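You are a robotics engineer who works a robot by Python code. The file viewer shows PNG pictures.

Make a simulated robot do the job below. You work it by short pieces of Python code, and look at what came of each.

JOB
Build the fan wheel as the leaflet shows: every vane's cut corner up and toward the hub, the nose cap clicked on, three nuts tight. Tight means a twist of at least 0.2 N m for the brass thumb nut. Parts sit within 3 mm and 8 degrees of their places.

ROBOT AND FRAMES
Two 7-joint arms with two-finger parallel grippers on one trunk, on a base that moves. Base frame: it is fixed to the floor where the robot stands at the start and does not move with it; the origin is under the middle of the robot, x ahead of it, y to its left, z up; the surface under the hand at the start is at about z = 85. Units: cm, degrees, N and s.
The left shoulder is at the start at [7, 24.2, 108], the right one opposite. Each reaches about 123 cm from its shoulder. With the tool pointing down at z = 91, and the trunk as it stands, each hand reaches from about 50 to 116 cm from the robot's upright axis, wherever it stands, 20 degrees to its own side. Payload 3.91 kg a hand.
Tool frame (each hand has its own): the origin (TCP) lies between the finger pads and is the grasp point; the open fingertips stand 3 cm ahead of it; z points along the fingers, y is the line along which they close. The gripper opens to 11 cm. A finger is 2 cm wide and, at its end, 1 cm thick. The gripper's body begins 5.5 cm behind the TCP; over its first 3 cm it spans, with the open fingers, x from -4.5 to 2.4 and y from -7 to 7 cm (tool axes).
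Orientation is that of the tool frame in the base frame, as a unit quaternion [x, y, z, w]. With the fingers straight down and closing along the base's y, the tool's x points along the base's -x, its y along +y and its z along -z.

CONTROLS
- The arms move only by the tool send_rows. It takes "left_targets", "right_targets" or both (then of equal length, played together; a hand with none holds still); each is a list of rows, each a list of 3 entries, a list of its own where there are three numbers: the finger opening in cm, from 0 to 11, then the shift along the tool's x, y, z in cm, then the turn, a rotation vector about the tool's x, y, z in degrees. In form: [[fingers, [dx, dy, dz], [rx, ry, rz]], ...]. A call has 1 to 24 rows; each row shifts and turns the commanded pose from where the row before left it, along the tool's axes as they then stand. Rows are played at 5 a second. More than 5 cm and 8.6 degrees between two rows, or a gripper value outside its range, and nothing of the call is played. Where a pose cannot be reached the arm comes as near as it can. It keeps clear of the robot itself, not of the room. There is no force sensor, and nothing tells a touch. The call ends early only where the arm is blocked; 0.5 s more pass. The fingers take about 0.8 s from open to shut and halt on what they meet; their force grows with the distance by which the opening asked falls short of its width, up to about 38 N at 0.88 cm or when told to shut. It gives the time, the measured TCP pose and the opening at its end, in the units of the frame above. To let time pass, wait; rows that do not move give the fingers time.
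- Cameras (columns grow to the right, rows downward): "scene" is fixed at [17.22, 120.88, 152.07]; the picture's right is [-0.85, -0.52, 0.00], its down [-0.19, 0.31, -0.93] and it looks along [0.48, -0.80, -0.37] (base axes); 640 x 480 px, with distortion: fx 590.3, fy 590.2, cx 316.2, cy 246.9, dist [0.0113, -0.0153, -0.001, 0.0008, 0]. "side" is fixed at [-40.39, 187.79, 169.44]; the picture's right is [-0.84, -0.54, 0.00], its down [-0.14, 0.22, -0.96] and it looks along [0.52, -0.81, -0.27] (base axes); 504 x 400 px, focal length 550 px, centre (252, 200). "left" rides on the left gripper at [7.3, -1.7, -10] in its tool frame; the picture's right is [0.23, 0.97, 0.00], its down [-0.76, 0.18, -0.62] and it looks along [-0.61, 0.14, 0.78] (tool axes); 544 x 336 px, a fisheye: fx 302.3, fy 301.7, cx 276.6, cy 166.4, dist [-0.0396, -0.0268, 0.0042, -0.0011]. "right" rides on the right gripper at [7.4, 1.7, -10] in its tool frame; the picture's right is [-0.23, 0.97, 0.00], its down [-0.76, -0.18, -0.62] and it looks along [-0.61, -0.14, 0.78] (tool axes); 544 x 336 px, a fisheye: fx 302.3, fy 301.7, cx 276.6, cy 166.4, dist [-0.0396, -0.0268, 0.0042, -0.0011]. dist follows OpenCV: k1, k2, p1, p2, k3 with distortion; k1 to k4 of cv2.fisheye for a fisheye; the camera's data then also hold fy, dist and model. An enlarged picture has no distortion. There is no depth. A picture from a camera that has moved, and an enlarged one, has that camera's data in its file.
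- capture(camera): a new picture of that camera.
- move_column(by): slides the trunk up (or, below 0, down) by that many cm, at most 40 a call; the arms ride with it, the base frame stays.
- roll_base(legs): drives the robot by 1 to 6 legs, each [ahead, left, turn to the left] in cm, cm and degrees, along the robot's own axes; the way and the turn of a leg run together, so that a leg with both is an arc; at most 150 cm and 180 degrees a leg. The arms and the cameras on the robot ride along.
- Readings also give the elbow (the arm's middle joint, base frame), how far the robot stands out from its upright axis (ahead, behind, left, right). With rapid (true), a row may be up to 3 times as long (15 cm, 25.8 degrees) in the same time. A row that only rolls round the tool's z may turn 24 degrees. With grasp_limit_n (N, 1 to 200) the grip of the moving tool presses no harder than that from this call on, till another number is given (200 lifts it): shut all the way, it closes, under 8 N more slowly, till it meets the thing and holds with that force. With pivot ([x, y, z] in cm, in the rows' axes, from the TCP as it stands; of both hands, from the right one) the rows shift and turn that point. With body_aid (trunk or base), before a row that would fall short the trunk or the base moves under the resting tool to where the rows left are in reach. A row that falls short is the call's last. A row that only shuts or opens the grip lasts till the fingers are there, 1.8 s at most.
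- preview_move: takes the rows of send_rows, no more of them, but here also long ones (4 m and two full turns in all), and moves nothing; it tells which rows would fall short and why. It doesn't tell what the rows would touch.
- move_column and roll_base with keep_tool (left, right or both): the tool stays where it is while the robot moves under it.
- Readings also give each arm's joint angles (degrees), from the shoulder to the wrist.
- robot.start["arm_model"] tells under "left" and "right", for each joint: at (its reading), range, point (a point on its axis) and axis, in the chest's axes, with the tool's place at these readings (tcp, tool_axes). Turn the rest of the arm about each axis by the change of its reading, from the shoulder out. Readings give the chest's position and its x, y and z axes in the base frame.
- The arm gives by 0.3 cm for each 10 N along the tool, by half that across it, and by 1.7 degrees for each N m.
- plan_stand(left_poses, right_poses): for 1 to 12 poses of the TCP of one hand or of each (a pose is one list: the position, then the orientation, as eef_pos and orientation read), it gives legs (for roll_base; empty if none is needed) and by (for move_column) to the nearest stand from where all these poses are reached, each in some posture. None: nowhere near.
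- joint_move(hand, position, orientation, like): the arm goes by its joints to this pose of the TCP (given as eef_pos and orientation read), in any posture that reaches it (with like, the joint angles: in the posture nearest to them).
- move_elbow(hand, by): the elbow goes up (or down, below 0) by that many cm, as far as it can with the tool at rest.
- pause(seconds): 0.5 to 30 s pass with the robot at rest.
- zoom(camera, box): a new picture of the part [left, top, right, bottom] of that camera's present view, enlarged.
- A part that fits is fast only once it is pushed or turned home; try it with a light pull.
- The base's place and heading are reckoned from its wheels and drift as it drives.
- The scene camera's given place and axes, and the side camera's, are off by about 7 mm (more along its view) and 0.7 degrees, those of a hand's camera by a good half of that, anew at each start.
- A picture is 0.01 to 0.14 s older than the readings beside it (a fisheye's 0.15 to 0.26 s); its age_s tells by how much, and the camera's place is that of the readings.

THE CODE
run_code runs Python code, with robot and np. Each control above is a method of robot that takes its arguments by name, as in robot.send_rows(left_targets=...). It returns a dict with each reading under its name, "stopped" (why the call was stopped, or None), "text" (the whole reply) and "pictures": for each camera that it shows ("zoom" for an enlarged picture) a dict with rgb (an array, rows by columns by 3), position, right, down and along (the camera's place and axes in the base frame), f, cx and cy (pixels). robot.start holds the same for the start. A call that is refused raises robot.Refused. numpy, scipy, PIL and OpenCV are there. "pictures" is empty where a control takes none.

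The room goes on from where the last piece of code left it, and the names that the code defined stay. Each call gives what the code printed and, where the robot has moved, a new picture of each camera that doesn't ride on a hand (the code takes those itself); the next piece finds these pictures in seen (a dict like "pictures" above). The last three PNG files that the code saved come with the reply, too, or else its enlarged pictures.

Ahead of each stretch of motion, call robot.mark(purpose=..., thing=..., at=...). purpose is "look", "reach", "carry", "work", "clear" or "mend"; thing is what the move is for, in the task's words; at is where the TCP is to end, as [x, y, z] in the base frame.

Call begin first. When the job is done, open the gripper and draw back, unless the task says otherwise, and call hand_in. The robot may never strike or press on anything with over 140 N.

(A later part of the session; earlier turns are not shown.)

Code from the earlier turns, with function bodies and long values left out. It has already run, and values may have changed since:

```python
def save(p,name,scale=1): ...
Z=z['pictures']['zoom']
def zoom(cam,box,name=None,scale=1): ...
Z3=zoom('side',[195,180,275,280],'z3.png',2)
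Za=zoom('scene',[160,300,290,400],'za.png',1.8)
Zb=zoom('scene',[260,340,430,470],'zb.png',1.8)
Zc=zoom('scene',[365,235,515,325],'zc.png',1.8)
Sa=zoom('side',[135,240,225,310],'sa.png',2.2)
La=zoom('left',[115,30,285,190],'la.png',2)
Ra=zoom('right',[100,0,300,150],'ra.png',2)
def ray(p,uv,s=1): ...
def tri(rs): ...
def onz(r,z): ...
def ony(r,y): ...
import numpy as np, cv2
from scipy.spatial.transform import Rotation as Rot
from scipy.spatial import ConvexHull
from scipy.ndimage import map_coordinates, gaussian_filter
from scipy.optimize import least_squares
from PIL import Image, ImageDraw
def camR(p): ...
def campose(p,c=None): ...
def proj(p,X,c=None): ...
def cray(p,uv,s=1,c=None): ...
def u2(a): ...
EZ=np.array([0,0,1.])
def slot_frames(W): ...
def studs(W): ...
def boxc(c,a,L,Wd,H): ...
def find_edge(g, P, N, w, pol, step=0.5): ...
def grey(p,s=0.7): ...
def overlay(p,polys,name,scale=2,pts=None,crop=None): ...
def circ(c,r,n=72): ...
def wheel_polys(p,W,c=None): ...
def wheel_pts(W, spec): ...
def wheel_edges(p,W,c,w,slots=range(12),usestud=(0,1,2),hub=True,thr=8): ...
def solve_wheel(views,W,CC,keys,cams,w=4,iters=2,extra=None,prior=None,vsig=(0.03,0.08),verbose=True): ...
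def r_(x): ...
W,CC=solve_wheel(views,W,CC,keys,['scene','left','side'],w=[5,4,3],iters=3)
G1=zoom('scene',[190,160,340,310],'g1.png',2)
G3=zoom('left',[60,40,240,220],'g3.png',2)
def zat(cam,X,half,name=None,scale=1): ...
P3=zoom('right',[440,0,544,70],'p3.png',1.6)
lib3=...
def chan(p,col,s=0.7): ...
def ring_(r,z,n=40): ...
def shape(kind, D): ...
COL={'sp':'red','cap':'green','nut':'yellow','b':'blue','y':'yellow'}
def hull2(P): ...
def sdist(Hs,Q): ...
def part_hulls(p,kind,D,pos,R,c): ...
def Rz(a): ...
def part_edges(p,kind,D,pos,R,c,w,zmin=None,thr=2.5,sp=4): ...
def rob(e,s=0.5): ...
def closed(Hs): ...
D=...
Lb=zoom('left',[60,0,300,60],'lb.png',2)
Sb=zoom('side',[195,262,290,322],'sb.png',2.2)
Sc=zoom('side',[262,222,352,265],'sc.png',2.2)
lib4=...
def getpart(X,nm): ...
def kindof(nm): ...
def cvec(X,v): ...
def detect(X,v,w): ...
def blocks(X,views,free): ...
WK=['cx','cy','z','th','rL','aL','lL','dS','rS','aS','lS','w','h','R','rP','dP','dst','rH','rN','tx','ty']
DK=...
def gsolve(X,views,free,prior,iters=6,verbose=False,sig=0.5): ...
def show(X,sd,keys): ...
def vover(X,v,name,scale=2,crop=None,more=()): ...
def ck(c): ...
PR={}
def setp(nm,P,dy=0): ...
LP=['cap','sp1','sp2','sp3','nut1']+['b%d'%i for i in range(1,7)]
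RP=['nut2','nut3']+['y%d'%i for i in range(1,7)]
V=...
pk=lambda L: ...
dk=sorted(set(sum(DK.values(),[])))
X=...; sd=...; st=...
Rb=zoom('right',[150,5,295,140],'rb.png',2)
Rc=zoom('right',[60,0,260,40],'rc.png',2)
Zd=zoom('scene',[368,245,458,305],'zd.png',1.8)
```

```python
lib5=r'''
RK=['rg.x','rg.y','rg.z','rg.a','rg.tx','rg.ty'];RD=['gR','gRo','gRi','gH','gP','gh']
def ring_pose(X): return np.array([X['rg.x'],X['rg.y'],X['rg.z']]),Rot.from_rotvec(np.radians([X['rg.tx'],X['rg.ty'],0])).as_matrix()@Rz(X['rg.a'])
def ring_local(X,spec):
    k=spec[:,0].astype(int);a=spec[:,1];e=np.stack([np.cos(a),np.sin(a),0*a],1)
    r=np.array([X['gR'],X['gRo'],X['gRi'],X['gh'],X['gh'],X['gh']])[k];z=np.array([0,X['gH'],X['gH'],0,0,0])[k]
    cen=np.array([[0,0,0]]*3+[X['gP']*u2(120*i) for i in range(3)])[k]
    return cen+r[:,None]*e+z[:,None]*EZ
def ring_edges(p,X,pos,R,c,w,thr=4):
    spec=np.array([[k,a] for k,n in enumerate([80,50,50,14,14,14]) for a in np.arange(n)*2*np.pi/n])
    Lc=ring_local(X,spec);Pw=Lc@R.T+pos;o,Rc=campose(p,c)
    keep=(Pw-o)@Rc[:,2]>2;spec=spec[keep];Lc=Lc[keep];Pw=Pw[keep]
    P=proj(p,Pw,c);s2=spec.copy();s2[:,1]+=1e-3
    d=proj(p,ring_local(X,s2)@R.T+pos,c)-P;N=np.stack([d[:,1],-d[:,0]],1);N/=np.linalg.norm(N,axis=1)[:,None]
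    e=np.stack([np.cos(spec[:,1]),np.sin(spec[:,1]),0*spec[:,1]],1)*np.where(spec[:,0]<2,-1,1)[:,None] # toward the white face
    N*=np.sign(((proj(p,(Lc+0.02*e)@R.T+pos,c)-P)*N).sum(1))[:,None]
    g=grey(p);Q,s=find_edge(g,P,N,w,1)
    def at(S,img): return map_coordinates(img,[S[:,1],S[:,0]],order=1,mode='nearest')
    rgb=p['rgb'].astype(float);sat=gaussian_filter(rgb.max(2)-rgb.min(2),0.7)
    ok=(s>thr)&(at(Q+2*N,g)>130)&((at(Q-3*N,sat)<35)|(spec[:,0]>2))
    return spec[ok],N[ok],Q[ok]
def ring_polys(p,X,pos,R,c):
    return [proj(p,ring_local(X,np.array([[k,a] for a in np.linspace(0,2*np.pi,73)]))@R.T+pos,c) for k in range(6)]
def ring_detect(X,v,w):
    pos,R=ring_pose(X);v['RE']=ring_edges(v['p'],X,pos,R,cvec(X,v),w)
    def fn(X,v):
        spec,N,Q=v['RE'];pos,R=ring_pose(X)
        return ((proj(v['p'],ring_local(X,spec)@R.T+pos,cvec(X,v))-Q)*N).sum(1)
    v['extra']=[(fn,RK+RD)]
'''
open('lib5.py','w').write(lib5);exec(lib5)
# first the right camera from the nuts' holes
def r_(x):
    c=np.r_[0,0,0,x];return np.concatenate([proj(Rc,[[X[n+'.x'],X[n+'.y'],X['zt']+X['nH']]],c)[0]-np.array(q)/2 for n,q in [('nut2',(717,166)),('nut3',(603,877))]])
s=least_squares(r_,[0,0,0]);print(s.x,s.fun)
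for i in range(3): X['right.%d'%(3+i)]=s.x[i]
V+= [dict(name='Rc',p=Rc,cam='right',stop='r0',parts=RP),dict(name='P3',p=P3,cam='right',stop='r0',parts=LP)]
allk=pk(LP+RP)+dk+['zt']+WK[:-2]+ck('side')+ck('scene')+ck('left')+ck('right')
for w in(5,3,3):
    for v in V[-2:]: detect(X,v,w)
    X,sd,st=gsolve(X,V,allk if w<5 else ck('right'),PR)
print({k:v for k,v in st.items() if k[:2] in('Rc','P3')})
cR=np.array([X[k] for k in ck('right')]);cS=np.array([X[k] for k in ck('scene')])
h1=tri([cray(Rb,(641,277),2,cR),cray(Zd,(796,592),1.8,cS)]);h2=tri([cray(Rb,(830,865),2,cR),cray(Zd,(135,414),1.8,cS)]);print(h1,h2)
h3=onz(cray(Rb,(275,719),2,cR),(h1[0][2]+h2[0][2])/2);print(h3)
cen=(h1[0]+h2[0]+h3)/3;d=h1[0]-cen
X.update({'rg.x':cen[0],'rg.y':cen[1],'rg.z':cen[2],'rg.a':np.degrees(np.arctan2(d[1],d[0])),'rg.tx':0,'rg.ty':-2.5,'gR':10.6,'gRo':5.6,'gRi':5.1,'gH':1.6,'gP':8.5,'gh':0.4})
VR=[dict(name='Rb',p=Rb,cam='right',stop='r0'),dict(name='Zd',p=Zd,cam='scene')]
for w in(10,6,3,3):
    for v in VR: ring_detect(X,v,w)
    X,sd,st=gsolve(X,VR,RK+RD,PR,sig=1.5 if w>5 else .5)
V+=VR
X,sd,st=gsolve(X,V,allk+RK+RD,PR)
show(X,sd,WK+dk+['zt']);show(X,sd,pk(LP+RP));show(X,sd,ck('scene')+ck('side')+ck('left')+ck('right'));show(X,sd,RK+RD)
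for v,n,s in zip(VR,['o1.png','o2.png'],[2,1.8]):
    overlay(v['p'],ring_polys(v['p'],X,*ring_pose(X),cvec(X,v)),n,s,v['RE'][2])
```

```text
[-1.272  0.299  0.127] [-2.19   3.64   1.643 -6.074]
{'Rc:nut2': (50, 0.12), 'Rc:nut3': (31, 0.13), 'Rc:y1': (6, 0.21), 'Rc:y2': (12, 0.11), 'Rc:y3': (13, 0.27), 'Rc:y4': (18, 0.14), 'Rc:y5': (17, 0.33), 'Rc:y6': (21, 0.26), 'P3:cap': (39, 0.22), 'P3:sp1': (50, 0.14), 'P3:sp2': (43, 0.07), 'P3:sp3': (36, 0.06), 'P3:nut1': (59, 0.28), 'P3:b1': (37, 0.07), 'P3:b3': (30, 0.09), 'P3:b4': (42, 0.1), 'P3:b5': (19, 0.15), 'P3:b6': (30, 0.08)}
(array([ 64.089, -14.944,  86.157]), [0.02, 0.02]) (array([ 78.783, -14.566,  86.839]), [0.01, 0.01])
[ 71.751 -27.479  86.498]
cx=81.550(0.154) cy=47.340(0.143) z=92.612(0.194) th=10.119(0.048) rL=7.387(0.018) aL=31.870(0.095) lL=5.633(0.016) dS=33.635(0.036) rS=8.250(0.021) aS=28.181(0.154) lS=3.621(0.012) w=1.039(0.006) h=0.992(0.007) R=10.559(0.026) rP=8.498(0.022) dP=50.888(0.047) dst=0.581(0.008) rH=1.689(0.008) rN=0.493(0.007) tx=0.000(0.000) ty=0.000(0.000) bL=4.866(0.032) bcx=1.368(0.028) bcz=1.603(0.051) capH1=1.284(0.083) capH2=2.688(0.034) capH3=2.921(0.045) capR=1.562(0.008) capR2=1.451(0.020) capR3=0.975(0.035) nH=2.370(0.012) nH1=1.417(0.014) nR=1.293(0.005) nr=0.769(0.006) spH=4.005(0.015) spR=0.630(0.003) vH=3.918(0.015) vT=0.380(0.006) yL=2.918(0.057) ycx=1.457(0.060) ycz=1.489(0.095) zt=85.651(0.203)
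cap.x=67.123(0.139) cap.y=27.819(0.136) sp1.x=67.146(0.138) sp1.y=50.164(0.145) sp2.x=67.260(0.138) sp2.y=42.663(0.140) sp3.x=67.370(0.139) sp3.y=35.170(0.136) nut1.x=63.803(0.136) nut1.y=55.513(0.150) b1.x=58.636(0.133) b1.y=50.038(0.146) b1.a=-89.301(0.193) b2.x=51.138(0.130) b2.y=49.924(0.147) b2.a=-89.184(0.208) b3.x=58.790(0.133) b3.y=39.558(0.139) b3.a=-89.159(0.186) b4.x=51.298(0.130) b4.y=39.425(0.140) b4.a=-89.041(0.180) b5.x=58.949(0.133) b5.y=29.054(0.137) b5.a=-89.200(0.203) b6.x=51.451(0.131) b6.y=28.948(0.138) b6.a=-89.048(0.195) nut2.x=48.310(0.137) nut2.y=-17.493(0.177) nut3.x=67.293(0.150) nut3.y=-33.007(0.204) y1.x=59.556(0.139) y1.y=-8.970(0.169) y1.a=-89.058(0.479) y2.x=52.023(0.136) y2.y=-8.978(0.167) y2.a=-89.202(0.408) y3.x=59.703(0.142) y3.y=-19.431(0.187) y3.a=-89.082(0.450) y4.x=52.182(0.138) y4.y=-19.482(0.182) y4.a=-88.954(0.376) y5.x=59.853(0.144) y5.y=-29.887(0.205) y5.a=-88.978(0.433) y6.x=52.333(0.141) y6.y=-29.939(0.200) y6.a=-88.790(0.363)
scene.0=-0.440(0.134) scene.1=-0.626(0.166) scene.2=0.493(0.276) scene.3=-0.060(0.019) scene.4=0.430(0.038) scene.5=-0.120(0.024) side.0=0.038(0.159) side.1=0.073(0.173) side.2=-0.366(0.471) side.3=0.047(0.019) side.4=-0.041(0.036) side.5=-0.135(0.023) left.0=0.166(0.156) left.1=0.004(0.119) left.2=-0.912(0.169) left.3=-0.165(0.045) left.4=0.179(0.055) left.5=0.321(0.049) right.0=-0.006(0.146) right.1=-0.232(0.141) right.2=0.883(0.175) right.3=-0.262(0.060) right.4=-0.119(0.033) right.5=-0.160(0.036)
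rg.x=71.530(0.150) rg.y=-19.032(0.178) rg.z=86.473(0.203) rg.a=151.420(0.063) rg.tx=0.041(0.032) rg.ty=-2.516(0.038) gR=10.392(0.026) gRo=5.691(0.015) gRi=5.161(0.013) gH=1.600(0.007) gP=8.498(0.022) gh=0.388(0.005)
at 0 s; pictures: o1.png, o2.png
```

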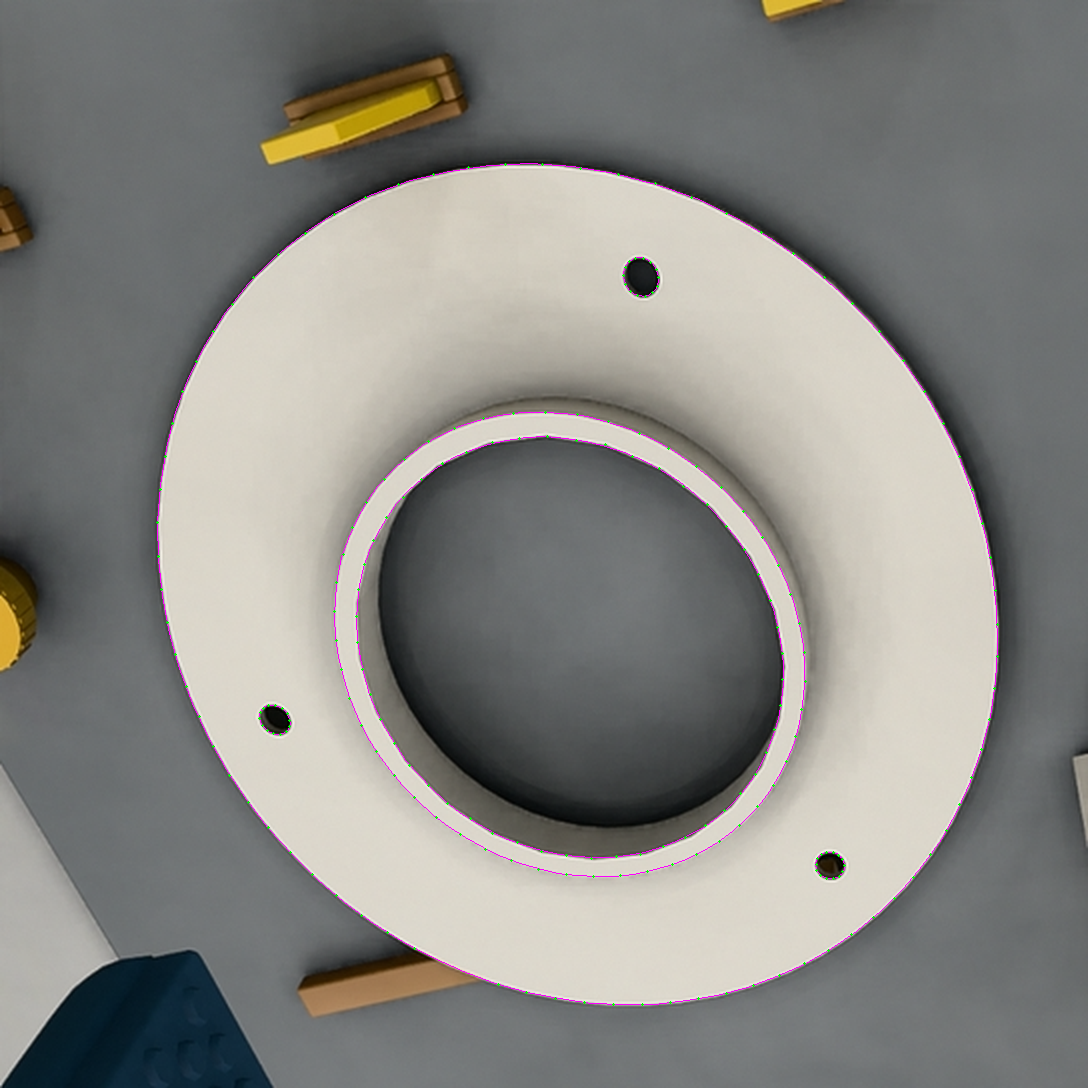

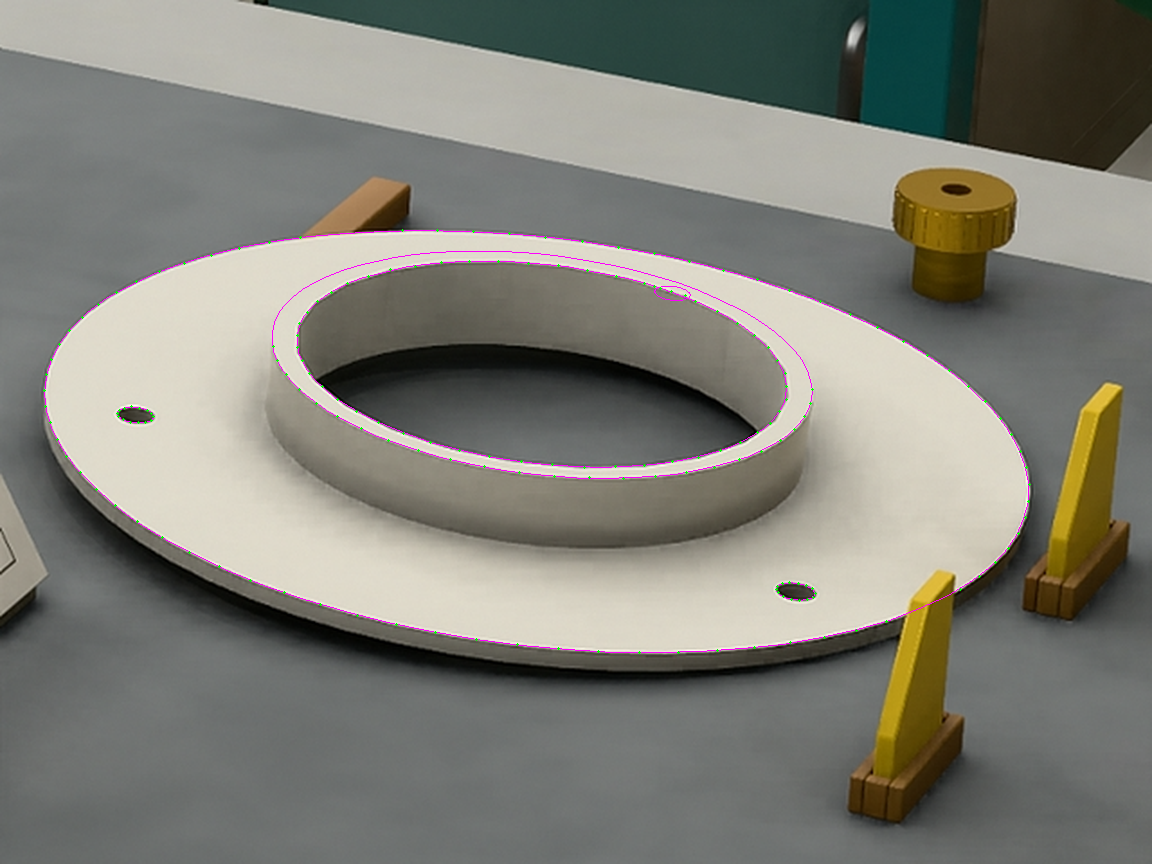

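```python
def pose_of(r,h='left'): return np.array(r[h+'_eef_pos'],float),Rot.from_quat(r[h+'_orientation']).as_matrix()
def fing_polys(p,pos,R,g,c):
    out=[]
    for s in(-1,1):
        y=s*g/2
        out.append(proj(p,np.array([[1,y,0],[1,y,3],[-1,y,3],[-1,y,0]])@R.T+pos,c))
        out.append(proj(p,np.array([[1,y,3],[1,y+s,3],[1,y+s,0]])@R.T+pos,c))
    return out
pL,RL=pose_of(robot.start,'left');pR,RR=pose_of(robot.start,'right')
FL1=zoom('left',[120,65,200,145]);FL2=zoom('left',[345,110,425,190])
FR1=zoom('right',[115,105,195,185]);FR2=zoom('right',[370,60,450,140])
def side_by(ims,name):
    w=sum(i.width for i in ims);h=max(i.height for i in ims);o=Image.new('RGB',(w,h));x=0
    for i in ims:o.paste(i,(x,0));x+=i.width
    o.save(name)
def bright(p,gam=0.6):
    q=dict(p);q['rgb']=(255*(p['rgb']/255.)**gam).astype(np.uint8);return q
side_by([overlay(bright(p),fing_polys(p,pL,RL,11,None),None,1.3) for p in(FL1,FL2)],'o1.png')
side_by([overlay(bright(p),fing_polys(p,pR,RR,11,None),None,1.3) for p in(FR1,FR2)],'o2.png')
overlay(bright(G1),fing_polys(G1,pL,RL,11,np.array([X[k] for k in ck('scene')])),'o3.png',2)
```

```text
at 0 s; pictures: o1.png, o2.png, o3.png
```

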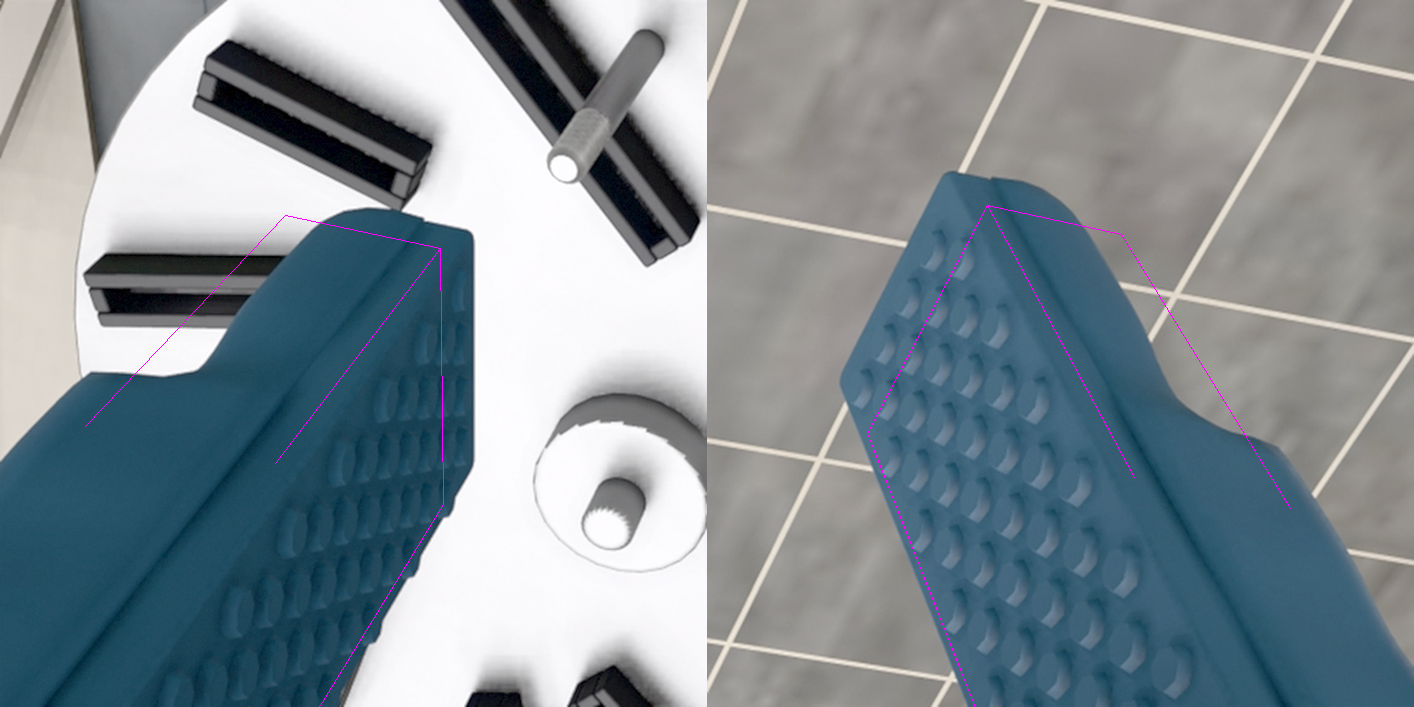

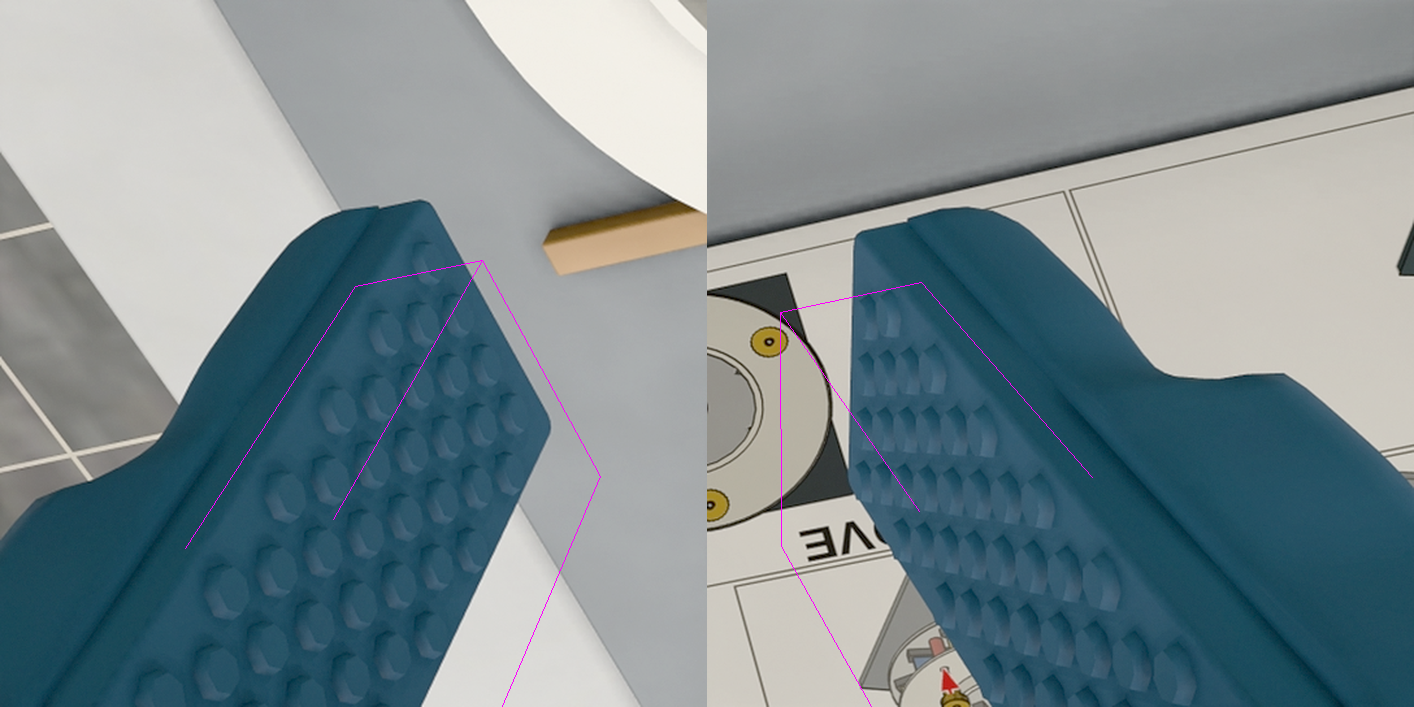

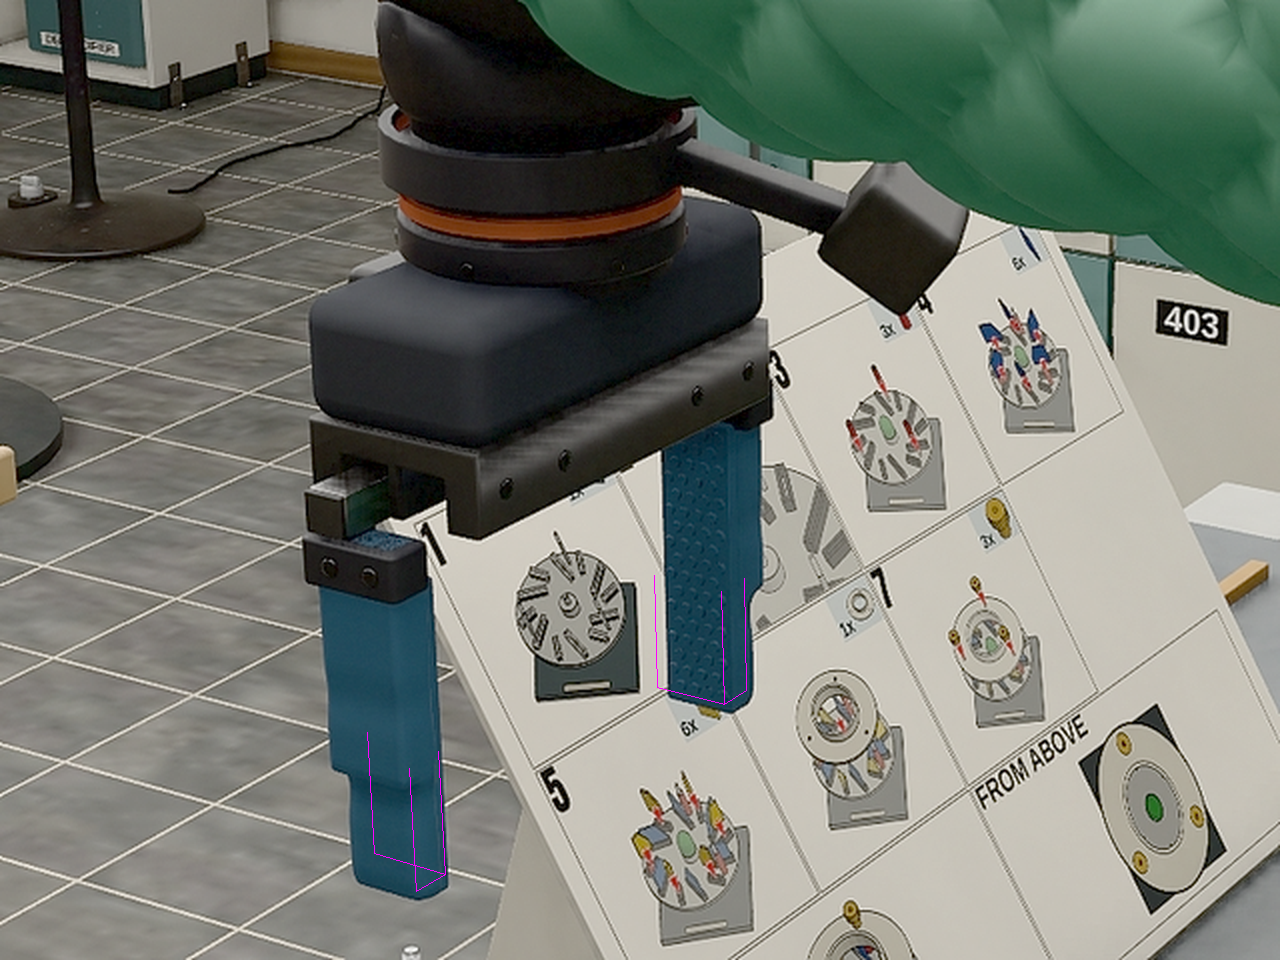

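```python
def fview(name,p,cam,stop,pos,R,obs,s):
    def fn(X,v):
        c=np.array([X[k] for k in ck(cam)])
        P=np.array([[sx*X['fw'],sy*X['fg'],X['fz']] for sx,sy,_ in obs])@R.T+pos
        e=(proj(p,P,c)-((np.array([o[2] for o in obs])+0.5)/s-0.5)).ravel()
        return e/(4 if cam in('left','right') else 2)
    return dict(name=name,p=p,cam=cam,stop=stop,extra=[(fn,['fw','fg','fz'])])
VF=[fview('FL1',FL1,'left','s0',pL,RL,[(1,-1,(473,231)),(-1,-1,(473,468))],1.3),fview('FL2',FL2,'left','s0',pL,RL,[(1,1,(240,170)),(-1,1,(132,381))],1.3),
 fview('FR1',FR1,'right','r0',pR,RR,[(1,-1,(428,199)),(-1,-1,(552,427))],1.3),fview('FR2',FR2,'right','r0',pR,RR,[(1,1,(148,233)),(-1,1,(142,488))],1.3),
 fview('G1',G1,'scene',None,pL,RL,[(-1,-1,(669,697)),(1,-1,(733,712)),(1,1,(448,888))],2)]
X.update(fw=1.,fg=5.5,fz=3.);PR.update(fw=(1,.05),fg=(5.52,.04),fz=(3,.05))
for c in('left','right'): PR[c+'.2']=(0,.7)
for c in('scene','side'): PR[c+'.2']=(0,1.2)
def stopk(s,sp=0.04,sr=0.08):
    for i in range(6): PR['%s.%d'%(s,i)]=(0,sp if i<3 else sr)
    return ck(s)
V+=VF
allk2=allk+RK+RD+['fw','fg','fz']+stopk('s0')+stopk('r0')
X,sd,st=gsolve(X,V,allk2,PR,sig=2)
X,sd,st=gsolve(X,V,allk2,PR)
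print({k:v for k,v in st.items() if k[0] in'FG'})
show(X,sd,WK+['zt','fw','fg','fz']);show(X,sd,pk(LP+RP));show(X,sd,ck('scene')+ck('side')+ck('left')+ck('right')+ck('s0')+ck('r0'));show(X,sd,RK+RD)
def Rdown(psi):
    x=u2(psi);z=-EZ;return np.stack([x,np.cross(z,x),z],1)
def relrow(g,p0,R0,p1,R1): return [float(g),[float(v) for v in R0.T@(p1-p0)],[float(v) for v in Rot.from_matrix(R0.T@R1).as_rotvec(degrees=True)]]
def preview(poses,p0,R0):
    rows=[]
    for p,psi in poses:
        p=np.array(p,float);R=Rdown(psi);rows.append(relrow(5,p0,R0,p,R));p0,R0=p,R
    return robot.preview_move(left_targets=rows)['text']
print(preview([((67,28,89),180),((81.6,47.3,101),180),((90,48,98),222),((70,40,100),270),((51.4,29,90),270)],pL,RL))
print(preview([((60,20,105),225),((52.3,-30,90),270),((67.3,-33,89),200),((48.3,-17.5,89),150),((52.3,-30,90),90)],pL,RL))
```

```text
{'FL1:x0': (4, 0.13), 'FL2:x0': (4, 0.09), 'FR1:x0': (4, 0.26), 'FR2:x0': (4, 0.05), 'G1:x0': (6, 0.19)}
cx=81.918(0.048) cy=47.240(0.040) z=92.716(0.075) th=10.216(0.041) rL=7.386(0.009) aL=31.871(0.095) lL=5.632(0.011) dS=33.634(0.036) rS=8.250(0.010) aS=28.184(0.155) lS=3.621(0.009) w=1.038(0.005) h=0.994(0.007) R=10.560(0.013) rP=8.497(0.012) dP=50.887(0.047) dst=0.581(0.008) rH=1.689(0.007) rN=0.493(0.007) tx=0.000(0.000) ty=0.000(0.000) zt=85.758(0.077) fw=0.967(0.012) fg=5.541(0.025) fz=3.024(0.049)
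cap.x=67.524(0.047) cap.y=27.696(0.037) sp1.x=67.509(0.047) sp1.y=50.039(0.042) sp2.x=67.635(0.047) sp2.y=42.539(0.039) sp3.x=67.758(0.046) sp3.y=35.047(0.037) nut1.x=64.158(0.049) nut1.y=55.381(0.045) b1.x=59.000(0.049) b1.y=49.898(0.046) b1.a=-89.208(0.191) b2.x=51.503(0.052) b2.y=49.771(0.050) b2.a=-89.090(0.206) b3.x=59.172(0.048) b3.y=39.419(0.042) b3.a=-89.066(0.184) b4.x=51.680(0.051) b4.y=39.272(0.045) b4.a=-88.945(0.178) b5.x=59.348(0.048) b5.y=28.917(0.042) b5.a=-89.108(0.202) b6.x=51.851(0.050) b6.y=28.797(0.045) b6.a=-88.951(0.193) nut2.x=48.789(0.059) nut2.y=-17.641(0.059) nut3.x=67.795(0.059) nut3.y=-33.120(0.075) y1.x=60.019(0.054) y1.y=-9.100(0.069) y1.a=-88.971(0.478) y2.x=52.487(0.055) y2.y=-9.123(0.064) y2.a=-89.111(0.407) y3.x=60.183(0.056) y3.y=-19.559(0.081) y3.a=-88.995(0.449) y4.x=52.664(0.057) y4.y=-19.625(0.070) y4.a=-88.863(0.375) y5.x=60.351(0.059) y5.y=-30.013(0.090) y5.a=-88.890(0.432) y6.x=52.832(0.060) y6.y=-30.080(0.079) y6.a=-88.699(0.362)
scene.0=-0.539(0.065) scene.1=-0.842(0.068) scene.2=0.744(0.132) scene.3=-0.063(0.018) scene.4=0.339(0.029) scene.5=-0.156(0.021) side.0=0.107(0.105) side.1=-0.112(0.089) side.2=-0.068(0.222) side.3=0.048(0.018) side.4=-0.138(0.028) side.5=-0.156(0.022) left.0=-0.040(0.031) left.1=0.321(0.041) left.2=-0.780(0.079) left.3=-0.170(0.085) left.4=0.215(0.088) left.5=0.212(0.074) right.0=-0.040(0.026) right.1=0.199(0.041) right.2=1.089(0.074) right.3=-0.251(0.092) right.4=-0.050(0.080) right.5=-0.234(0.071) s0.0=-0.004(0.037) s0.1=-0.008(0.032) s0.2=-0.015(0.035) s0.3=0.002(0.071) s0.4=0.017(0.074) s0.5=0.030(0.068) r0.0=0.002(0.039) r0.1=-0.001(0.034) r0.2=0.010(0.034) r0.3=-0.019(0.073) r0.4=-0.006(0.075) r0.5=0.001(0.069)
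rg.x=72.009(0.054) rg.y=-19.141(0.059) rg.z=86.578(0.077) rg.a=151.516(0.056) rg.tx=0.048(0.032) rg.ty=-2.515(0.038) gR=10.392(0.012) gRo=5.690(0.008) gRi=5.160(0.007) gH=1.600(0.006) gP=8.497(0.011) gh=0.388(0.005)
every row is in reach
left hand would fall short: row 2, 3, 4, 5 (row 2: joint 1, 2 at its end (1 is at the shoulder); short by 33.6 cm and 29.0 degrees; another posture of the arm reaches the last pose; with body_aid the robot looks for a place from which the rows are in reach)
at 0 s; pictures: scene, side
```

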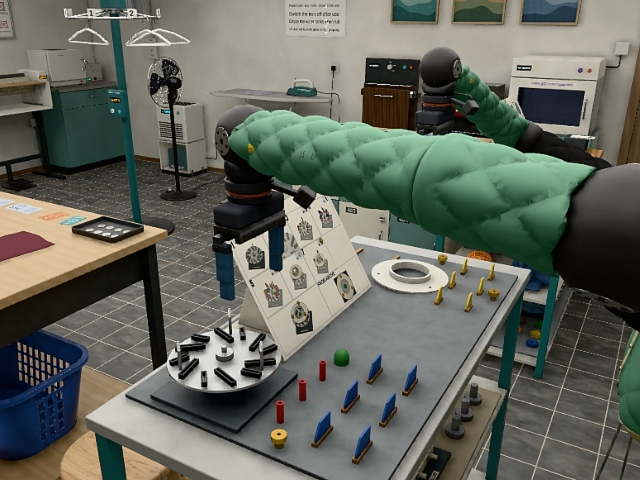

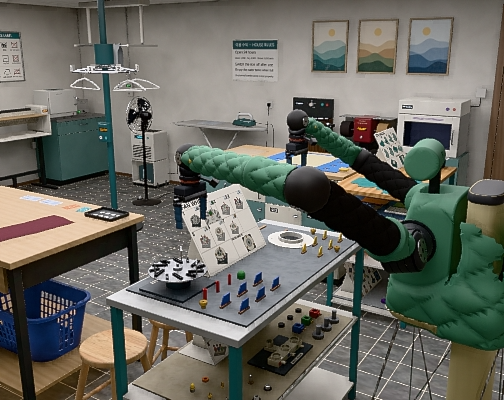

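```python
AM=robot.start['arm_model']
CH=np.array(robot.start['chest position']);CA=np.array(robot.start['chest axes']).T
def fk(q,h='left',ch=None):
    m=AM[h];R=np.eye(3);t=np.zeros(3);pts=[];axs=[]
    for i in range(7):
        a=np.array(m['axis'][i]);a/=np.linalg.norm(a);p=np.array(m['point'][i])
        pts.append(R@p+t);axs.append(R@a)
        Ri=Rot.from_rotvec(a*np.radians(q[i]-m['at'][i])).as_matrix()
        t=t+R@(p-Ri@p);R=R@Ri
    ch=CH if ch is None else ch
    return CA@(R@np.array(m['tcp'])+t)+ch,CA@R@np.array(m['tool_axes']).T,np.array(pts)@CA.T+ch,np.array(axs)@CA.T
def ik(p,R,q0,h='left',ch=None,reg=0.003,elz=None):
    rg=np.array(AM[h]['range']);q0=np.clip(q0,rg[:,0]+1,rg[:,1]-1)
    def r(q):
        P,RR_,pts,_=fk(q,h,ch)
        e=[P-p,Rot.from_matrix(R.T@RR_).as_rotvec(degrees=True)*0.5,reg*(q-q0)]
        if elz is not None:e.append([0.3*(pts[3][2]-elz)])
        return np.concatenate(e)
    s=least_squares(r,q0,bounds=(rg[:,0],rg[:,1]));return s.x,np.linalg.norm(s.fun[:6])
print(fk(AM['left']['at'])[0],fk(AM['left']['at'])[2][3])
np.set_printoptions(precision=1)
for nm,p,psi in [('cap',(67.5,27.7,89),180),('hub',(81.9,47.2,97.5),180),('far',(89,52,98),222),('b2',(51.5,49.8,90),270),('b6',(51.8,28.8,90),270),('y2',(52.5,-9,90),270),('y6',(52.8,-30,90),270),('y6',(52.8,-30,90),90),('y5',(60.3,-30,90),90),('nut3',(67.8,-33,90),150),('nut2',(48.8,-17.6,90),150),('ring',(72,-19,90),150)]:
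    for elz in(105,115,125,135):
        q,e=ik(np.array(p,float),Rdown(psi),np.array([103,25,-66,90,-68,105,(psi-180)*-1.]),elz=elz)
        print(nm,psi,elz,q,round(e,2),fk(q)[2][3])
np.set_printoptions(precision=3)
```

```text
[ 66.646  55.779 118.776] [ 18.269  69.102 136.435]
cap 180 105 [  83.7   58.1  -82.3  117.1  -91.9   93.6 -121.3] 0.0 [ 38.4  68.3 105. ]
cap 180 115 [ 104.5   57.1 -107.7  117.1  -85.5   81.6 -121.6] 0.0 [ 38.5  67.9 115. ]
cap 180 125 [ 121.9   51.5 -130.   117.1  -78.3   69.3 -123.4] 0.0 [ 38.6  64.9 125. ]
cap 180 135 [ 133.6   42.3 -147.   117.1  -69.5   56.9 -127.4] 0.05 [ 39.   59.3 134.3]
hub 180 105 [  82.2   58.3  -69.6   90.   -94.2  103.6 -149.6] 0.0 [ 38.1  68.6 105. ]
hub 180 115 [ 104.5   59.3 -101.3   90.   -82.7   91.2 -149.9] 0.0 [ 36.9  69.  115. ]
hub 180 125 [ 123.8   54.1 -130.4   90.   -70.5   78.8 -152.9] 0.0 [ 36.5  66.5 125. ]
hub 180 135 [ 133.1   47.3 -147.    89.9  -60.6   70.3 -156.9] 0.16 [ 36.9  62.7 131.8]
far 222 105 [  82.9   52.7  -68.    74.9  -98.6  104.6 -117.7] 0.0 [ 42.3  65.3 105. ]
far 222 115 [ 102.7   53.9 -100.5   74.9  -82.8   91.8 -117.6] 0.0 [ 41.   65.9 115. ]
far 222 125 [ 120.2   48.6 -131.2   74.9  -66.2   79.1 -121.1] 0.0 [ 40.8  63.1 125. ]
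far 222 135 [ 127.6   42.8 -147.    75.1  -55.2   71.9 -125.1] 0.21 [ 41.3  59.6 130.6]
b2 270 105 [  1.1  86.6   2.1 129.3 -90.6  94.7 -50.8] 0.04 [ 10.7  78.4 105. ]
b2 270 115 [  0.2  97.6  -3.3 129.3 -86.   82.8 -51.2] 0.02 [ 10.6  78.  115. ]
b2 270 125 [ 146.    84.7 -147.   128.   -87.    88.8  -49.2] 2.13 [ 13.4  78.  112.1]
b2 270 135 [ 145.1   81.9 -147.   127.3  -85.9   87.8  -48.4] 3.24 [ 14.9  77.6 114.1]
b6 270 105 [ 80.6  68.8 -78.1 137.1 -90.   94.6 -22.1] 0.0 [ 29.6  73.5 105. ]
b6 270 115 [ 110.5   67.9 -111.4  137.1  -86.5   82.9  -22.5] 0.0 [ 29.4  73.2 115. ]
b6 270 125 [ 132.4   61.4 -137.   137.   -82.6   70.8  -23.6] 0.0 [ 29.5  70.6 125. ]
b6 270 135 [ 140.4   55.1 -147.   136.9  -79.6   63.6  -24.5] 0.49 [ 30.1  67.6 131.2]
y2 270 105 [ 86.3  21.2 -85.3 122.7 -91.1  94.7  11.2] 0.0 [ 58.6  40.5 105. ]
y2 270 115 [ 98.2  21.1 -96.7 122.7 -85.5  82.8  10.9] 0.0 [ 58.2  40.4 115. ]
y2 270 125 [ 110.2   18.6 -108.   122.7  -79.3   70.5    9.2] 0.0 [ 56.5  38.3 125. ]
y2 270 135 [ 122.3   13.4 -119.5  122.6  -71.2   57.3    5.3] 0.0 [ 53.   33.8 135. ]
y6 270 105 [ 86.5  -1.5 -85.9 102.2 -92.5  94.8  13.4] 0.0 [ 60.8  19.2 105. ]
y6 270 115 [ 97.8  -1.7 -95.7 102.2 -83.5  82.6  13. ] 0.0 [ 60.4  19.1 115. ]
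y6 270 125 [ 109.5   -3.9 -105.7  102.2  -73.5   70.1   10.4] 0.0 [ 57.9  17.2 125. ]
y6 270 135 [ 122.4   -8.8 -116.5  102.2  -59.5   56.5    3.8] 0.0 [ 52.4  12.8 135. ]
y6 90 105 [ 102.7   -2.4 -101.8   95.7  -70.7   76.1  172. ] 7.7 [ 59.6  18.5 119.1]
y6 90 115 [ 118.5   -8.  -115.9   97.6  -54.9   60.1  172. ] 4.6 [ 54.3  13.6 132. ]
y6 90 125 [ 126.3  -11.8 -121.5   99.5  -47.8   52.6  172. ] 2.48 [ 50.2  10.2 137.4]
y6 90 135 [ 131.4  -14.4 -124.6  101.1  -43.5   47.9  172. ] 0.91 [ 47.    7.9 140.6]
y5 90 105 [ 84.6  -1.4 -83.3  90.  -93.   96.9 172. ] 5.36 [ 60.7  19.4 103.3]
y5 90 115 [ 107.3   -3.5 -107.4   90.6  -67.9   72.3  172. ] 3.7 [ 58.5  17.5 123. ]
y5 90 125 [ 117.3   -7.3 -117.1   92.4  -57.9   61.9  172. ] 1.74 [ 55.   14.2 130.9]
y5 90 135 [ 123.6  -10.4 -122.4   94.2  -51.9   55.4  172. ] 0.12 [ 51.8  11.5 135.5]
nut3 150 105 [  86.4   -4.6  -84.8   81.5  -94.4   94.9 -124.3] 0.0 [ 60.4  16.3 105. ]
nut3 150 115 [  98.1   -4.9  -98.3   81.5  -80.7   82.4 -124.8] 0.0 [ 60.   16.1 115. ]
nut3 150 125 [ 110.2   -8.2 -112.5   81.5  -64.9   69.6 -128.9] 0.0 [ 57.2  13.2 125. ]
nut3 150 135 [ 124.5  -16.7 -129.9   81.5  -39.8   55.5 -141. ] 0.01 [ 50.2   6.1 134.9]
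nut2 150 105 [  86.5   10.8  -85.9  119.   -91.3   94.7 -102. ] 0.0 [ 60.6  30.9 105. ]
nut2 150 115 [  97.8   10.7  -95.5  119.   -85.2   82.8 -102.4] 0.0 [ 60.3  30.8 115. ]
nut2 150 125 [ 109.4    8.6 -105.3  119.   -78.4   70.5 -104.2] 0.0 [ 58.2  28.9 125. ]
nut2 150 135 [ 121.5    4.1 -115.3  119.   -69.4   57.2 -108.5] 0.0 [ 53.9  24.9 135. ]
ring 150 105 [  86.4    9.5  -84.6   91.   -93.4   94.9 -128.8] 0.0 [ 60.8  29.6 105. ]
ring 150 115 [  98.     9.1  -98.7   91.   -82.1   82.5 -129.2] 0.0 [ 60.4  29.3 115. ]
ring 150 125 [ 109.8    5.8 -113.2   91.   -69.4   69.9 -132.5] 0.0 [ 58.3  26.4 125. ]
ring 150 135 [ 122.4   -1.9 -129.4   91.   -50.6   56.  -141.5] 0.01 [ 53.7  19.7 134.9]
at 0 s; pictures: none, as the robot has not moved
```

```python
def cc(c): return np.array([X[k] for k in ck(c)])
def to_tool_plane(p,uv,s,c,pos,R,ax,val):
    o,d=cray(p,uv,s,c);o=R.T@(o-pos);d=R.T@d;return o+d*(val-o[ax])/d[ax]
for uv in [(473,231),(424,218),(380,209),(335,215),(290,250),(240,315),(200,368),(165,377),(90,373),(0,462)]:
    print(uv,to_tool_plane(FL1,uv,1.3,cc('left'),pL,RL,0,0.97),to_tool_plane(FL1,uv,1.3,cc('left'),pL,RL,0,0.75))
print('scene outer silhouette of +y finger, plane x=-0.9')
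for uv in [(356,880),(352,860),(350,800),(348,776),(331,768),(329,700),(322,620),(319,590),(304,578),(304,538),(311,418),(310,320)]:
    print(uv,to_tool_plane(G1,uv,2,cc('scene'),pL,RL,0,-0.9))
print('body face x=2.1..2.4')
for uv in [(481,540),(478,455),(768,320)]: print([to_tool_plane(G1,uv,2,cc('scene'),pL,RL,0,x) for x in(2.1,2.4)])
print('cam',[to_tool_plane(G1,uv,2,cc('scene'),pL,RL,1,-1.7) for uv in[(905,315),(968,215),(820,255),(885,165)]])
print('near bottom',tri([cray(Z3,(305,778),2,cc('side')),cray(Z,(268,458),1,cc('scene')),cray(La,(137,263),2,cc('left'))]))
print('far bottom',tri([cray(Z3,(753,520),2,cc('side')),cray(Z,(487,270),1,cc('scene')),cray(Ra,(1057,725),2,cc('right'))]))
LF=zoom('left',[0,170,90,290],'lf.png',1.5)
for y in(-7.3,): print('far top',ony(cray(Z3,(533,33),2,cc('side')),y))
print('near edge',ony(cray(Z3,(85,292),2,cc('side')),34.2),ony(cray(G1,(385,522),2,cc('scene')),34.2))
```

```text
(473, 231) [ 0.97  -5.544  3.031] [ 0.75  -5.672  3.486]
(424, 218) [ 0.97  -5.894  3.073] [ 0.75  -6.033  3.53 ]
(380, 209) [ 0.97  -6.194  3.069] [ 0.75  -6.343  3.525]
(335, 215) [ 0.97  -6.423  2.832] [ 0.75  -6.579  3.28 ]
(290, 250) [ 0.97  -6.5    2.184] [ 0.75  -6.659  2.611]
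(240, 315) [ 0.97  -6.46   1.183] [ 0.75  -6.617  1.577]
(200, 368) [ 0.97  -6.426  0.449] [ 0.75  -6.582  0.819]
(165, 377) [ 0.97  -6.557  0.269] [ 0.75  -6.718  0.633]
(90, 373) [ 0.97  -6.931  0.151] [ 0.75  -7.104  0.511]
(0, 462) [ 0.97  -6.948 -0.939] [ 0.75  -7.121 -0.614]
scene outer silhouette of +y finger, plane x=-0.9
(356, 880) [-0.9    6.575  2.93 ]
(352, 860) [-0.9    6.666  2.397]
(350, 800) [-0.9    6.608  0.952]
(348, 776) [-0.9    6.625  0.363]
(331, 768) [-0.9    7.164 -0.042]
(329, 700) [-0.9    7.087 -1.635]
(322, 620) [-0.9    7.147 -3.535]
(319, 590) [-0.9    7.182 -4.243]
(304, 578) [-0.9    7.632 -4.675]
(304, 538) [-0.9    7.549 -5.561]
(311, 418) [-0.9    7.086 -8.12 ]
(310, 320) [ -0.9     6.922 -10.242]
body face x=2.1..2.4
[array([ 2.1  ,  5.346, -5.396]), array([ 2.4  ,  5.718, -5.581])]
[array([ 2.1  ,  5.312, -7.314]), array([ 2.4  ,  5.685, -7.487])]
[array([ 2.1  , -5.675, -7.269]), array([ 2.4  , -5.232, -7.443])]
cam [array([ 8.37 , -1.7  , -9.553]), array([  9.948,  -1.7  , -12.041]), array([  6.192,  -1.7  , -10.553]), array([  7.877,  -1.7  , -12.828])]
near bottom (array([77.325, 34.127, 86.124]), [0.07, 0.06, 0.06])
far bottom (array([78.025, -7.656, 86.084]), [0.05, 0.05, 0.01])
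far top [ 92.352  -7.3   111.909]
near edge [ 89.905  34.2   108.048] [ 91.285  34.2   109.785]
at 0 s; pictures: lf.png
```

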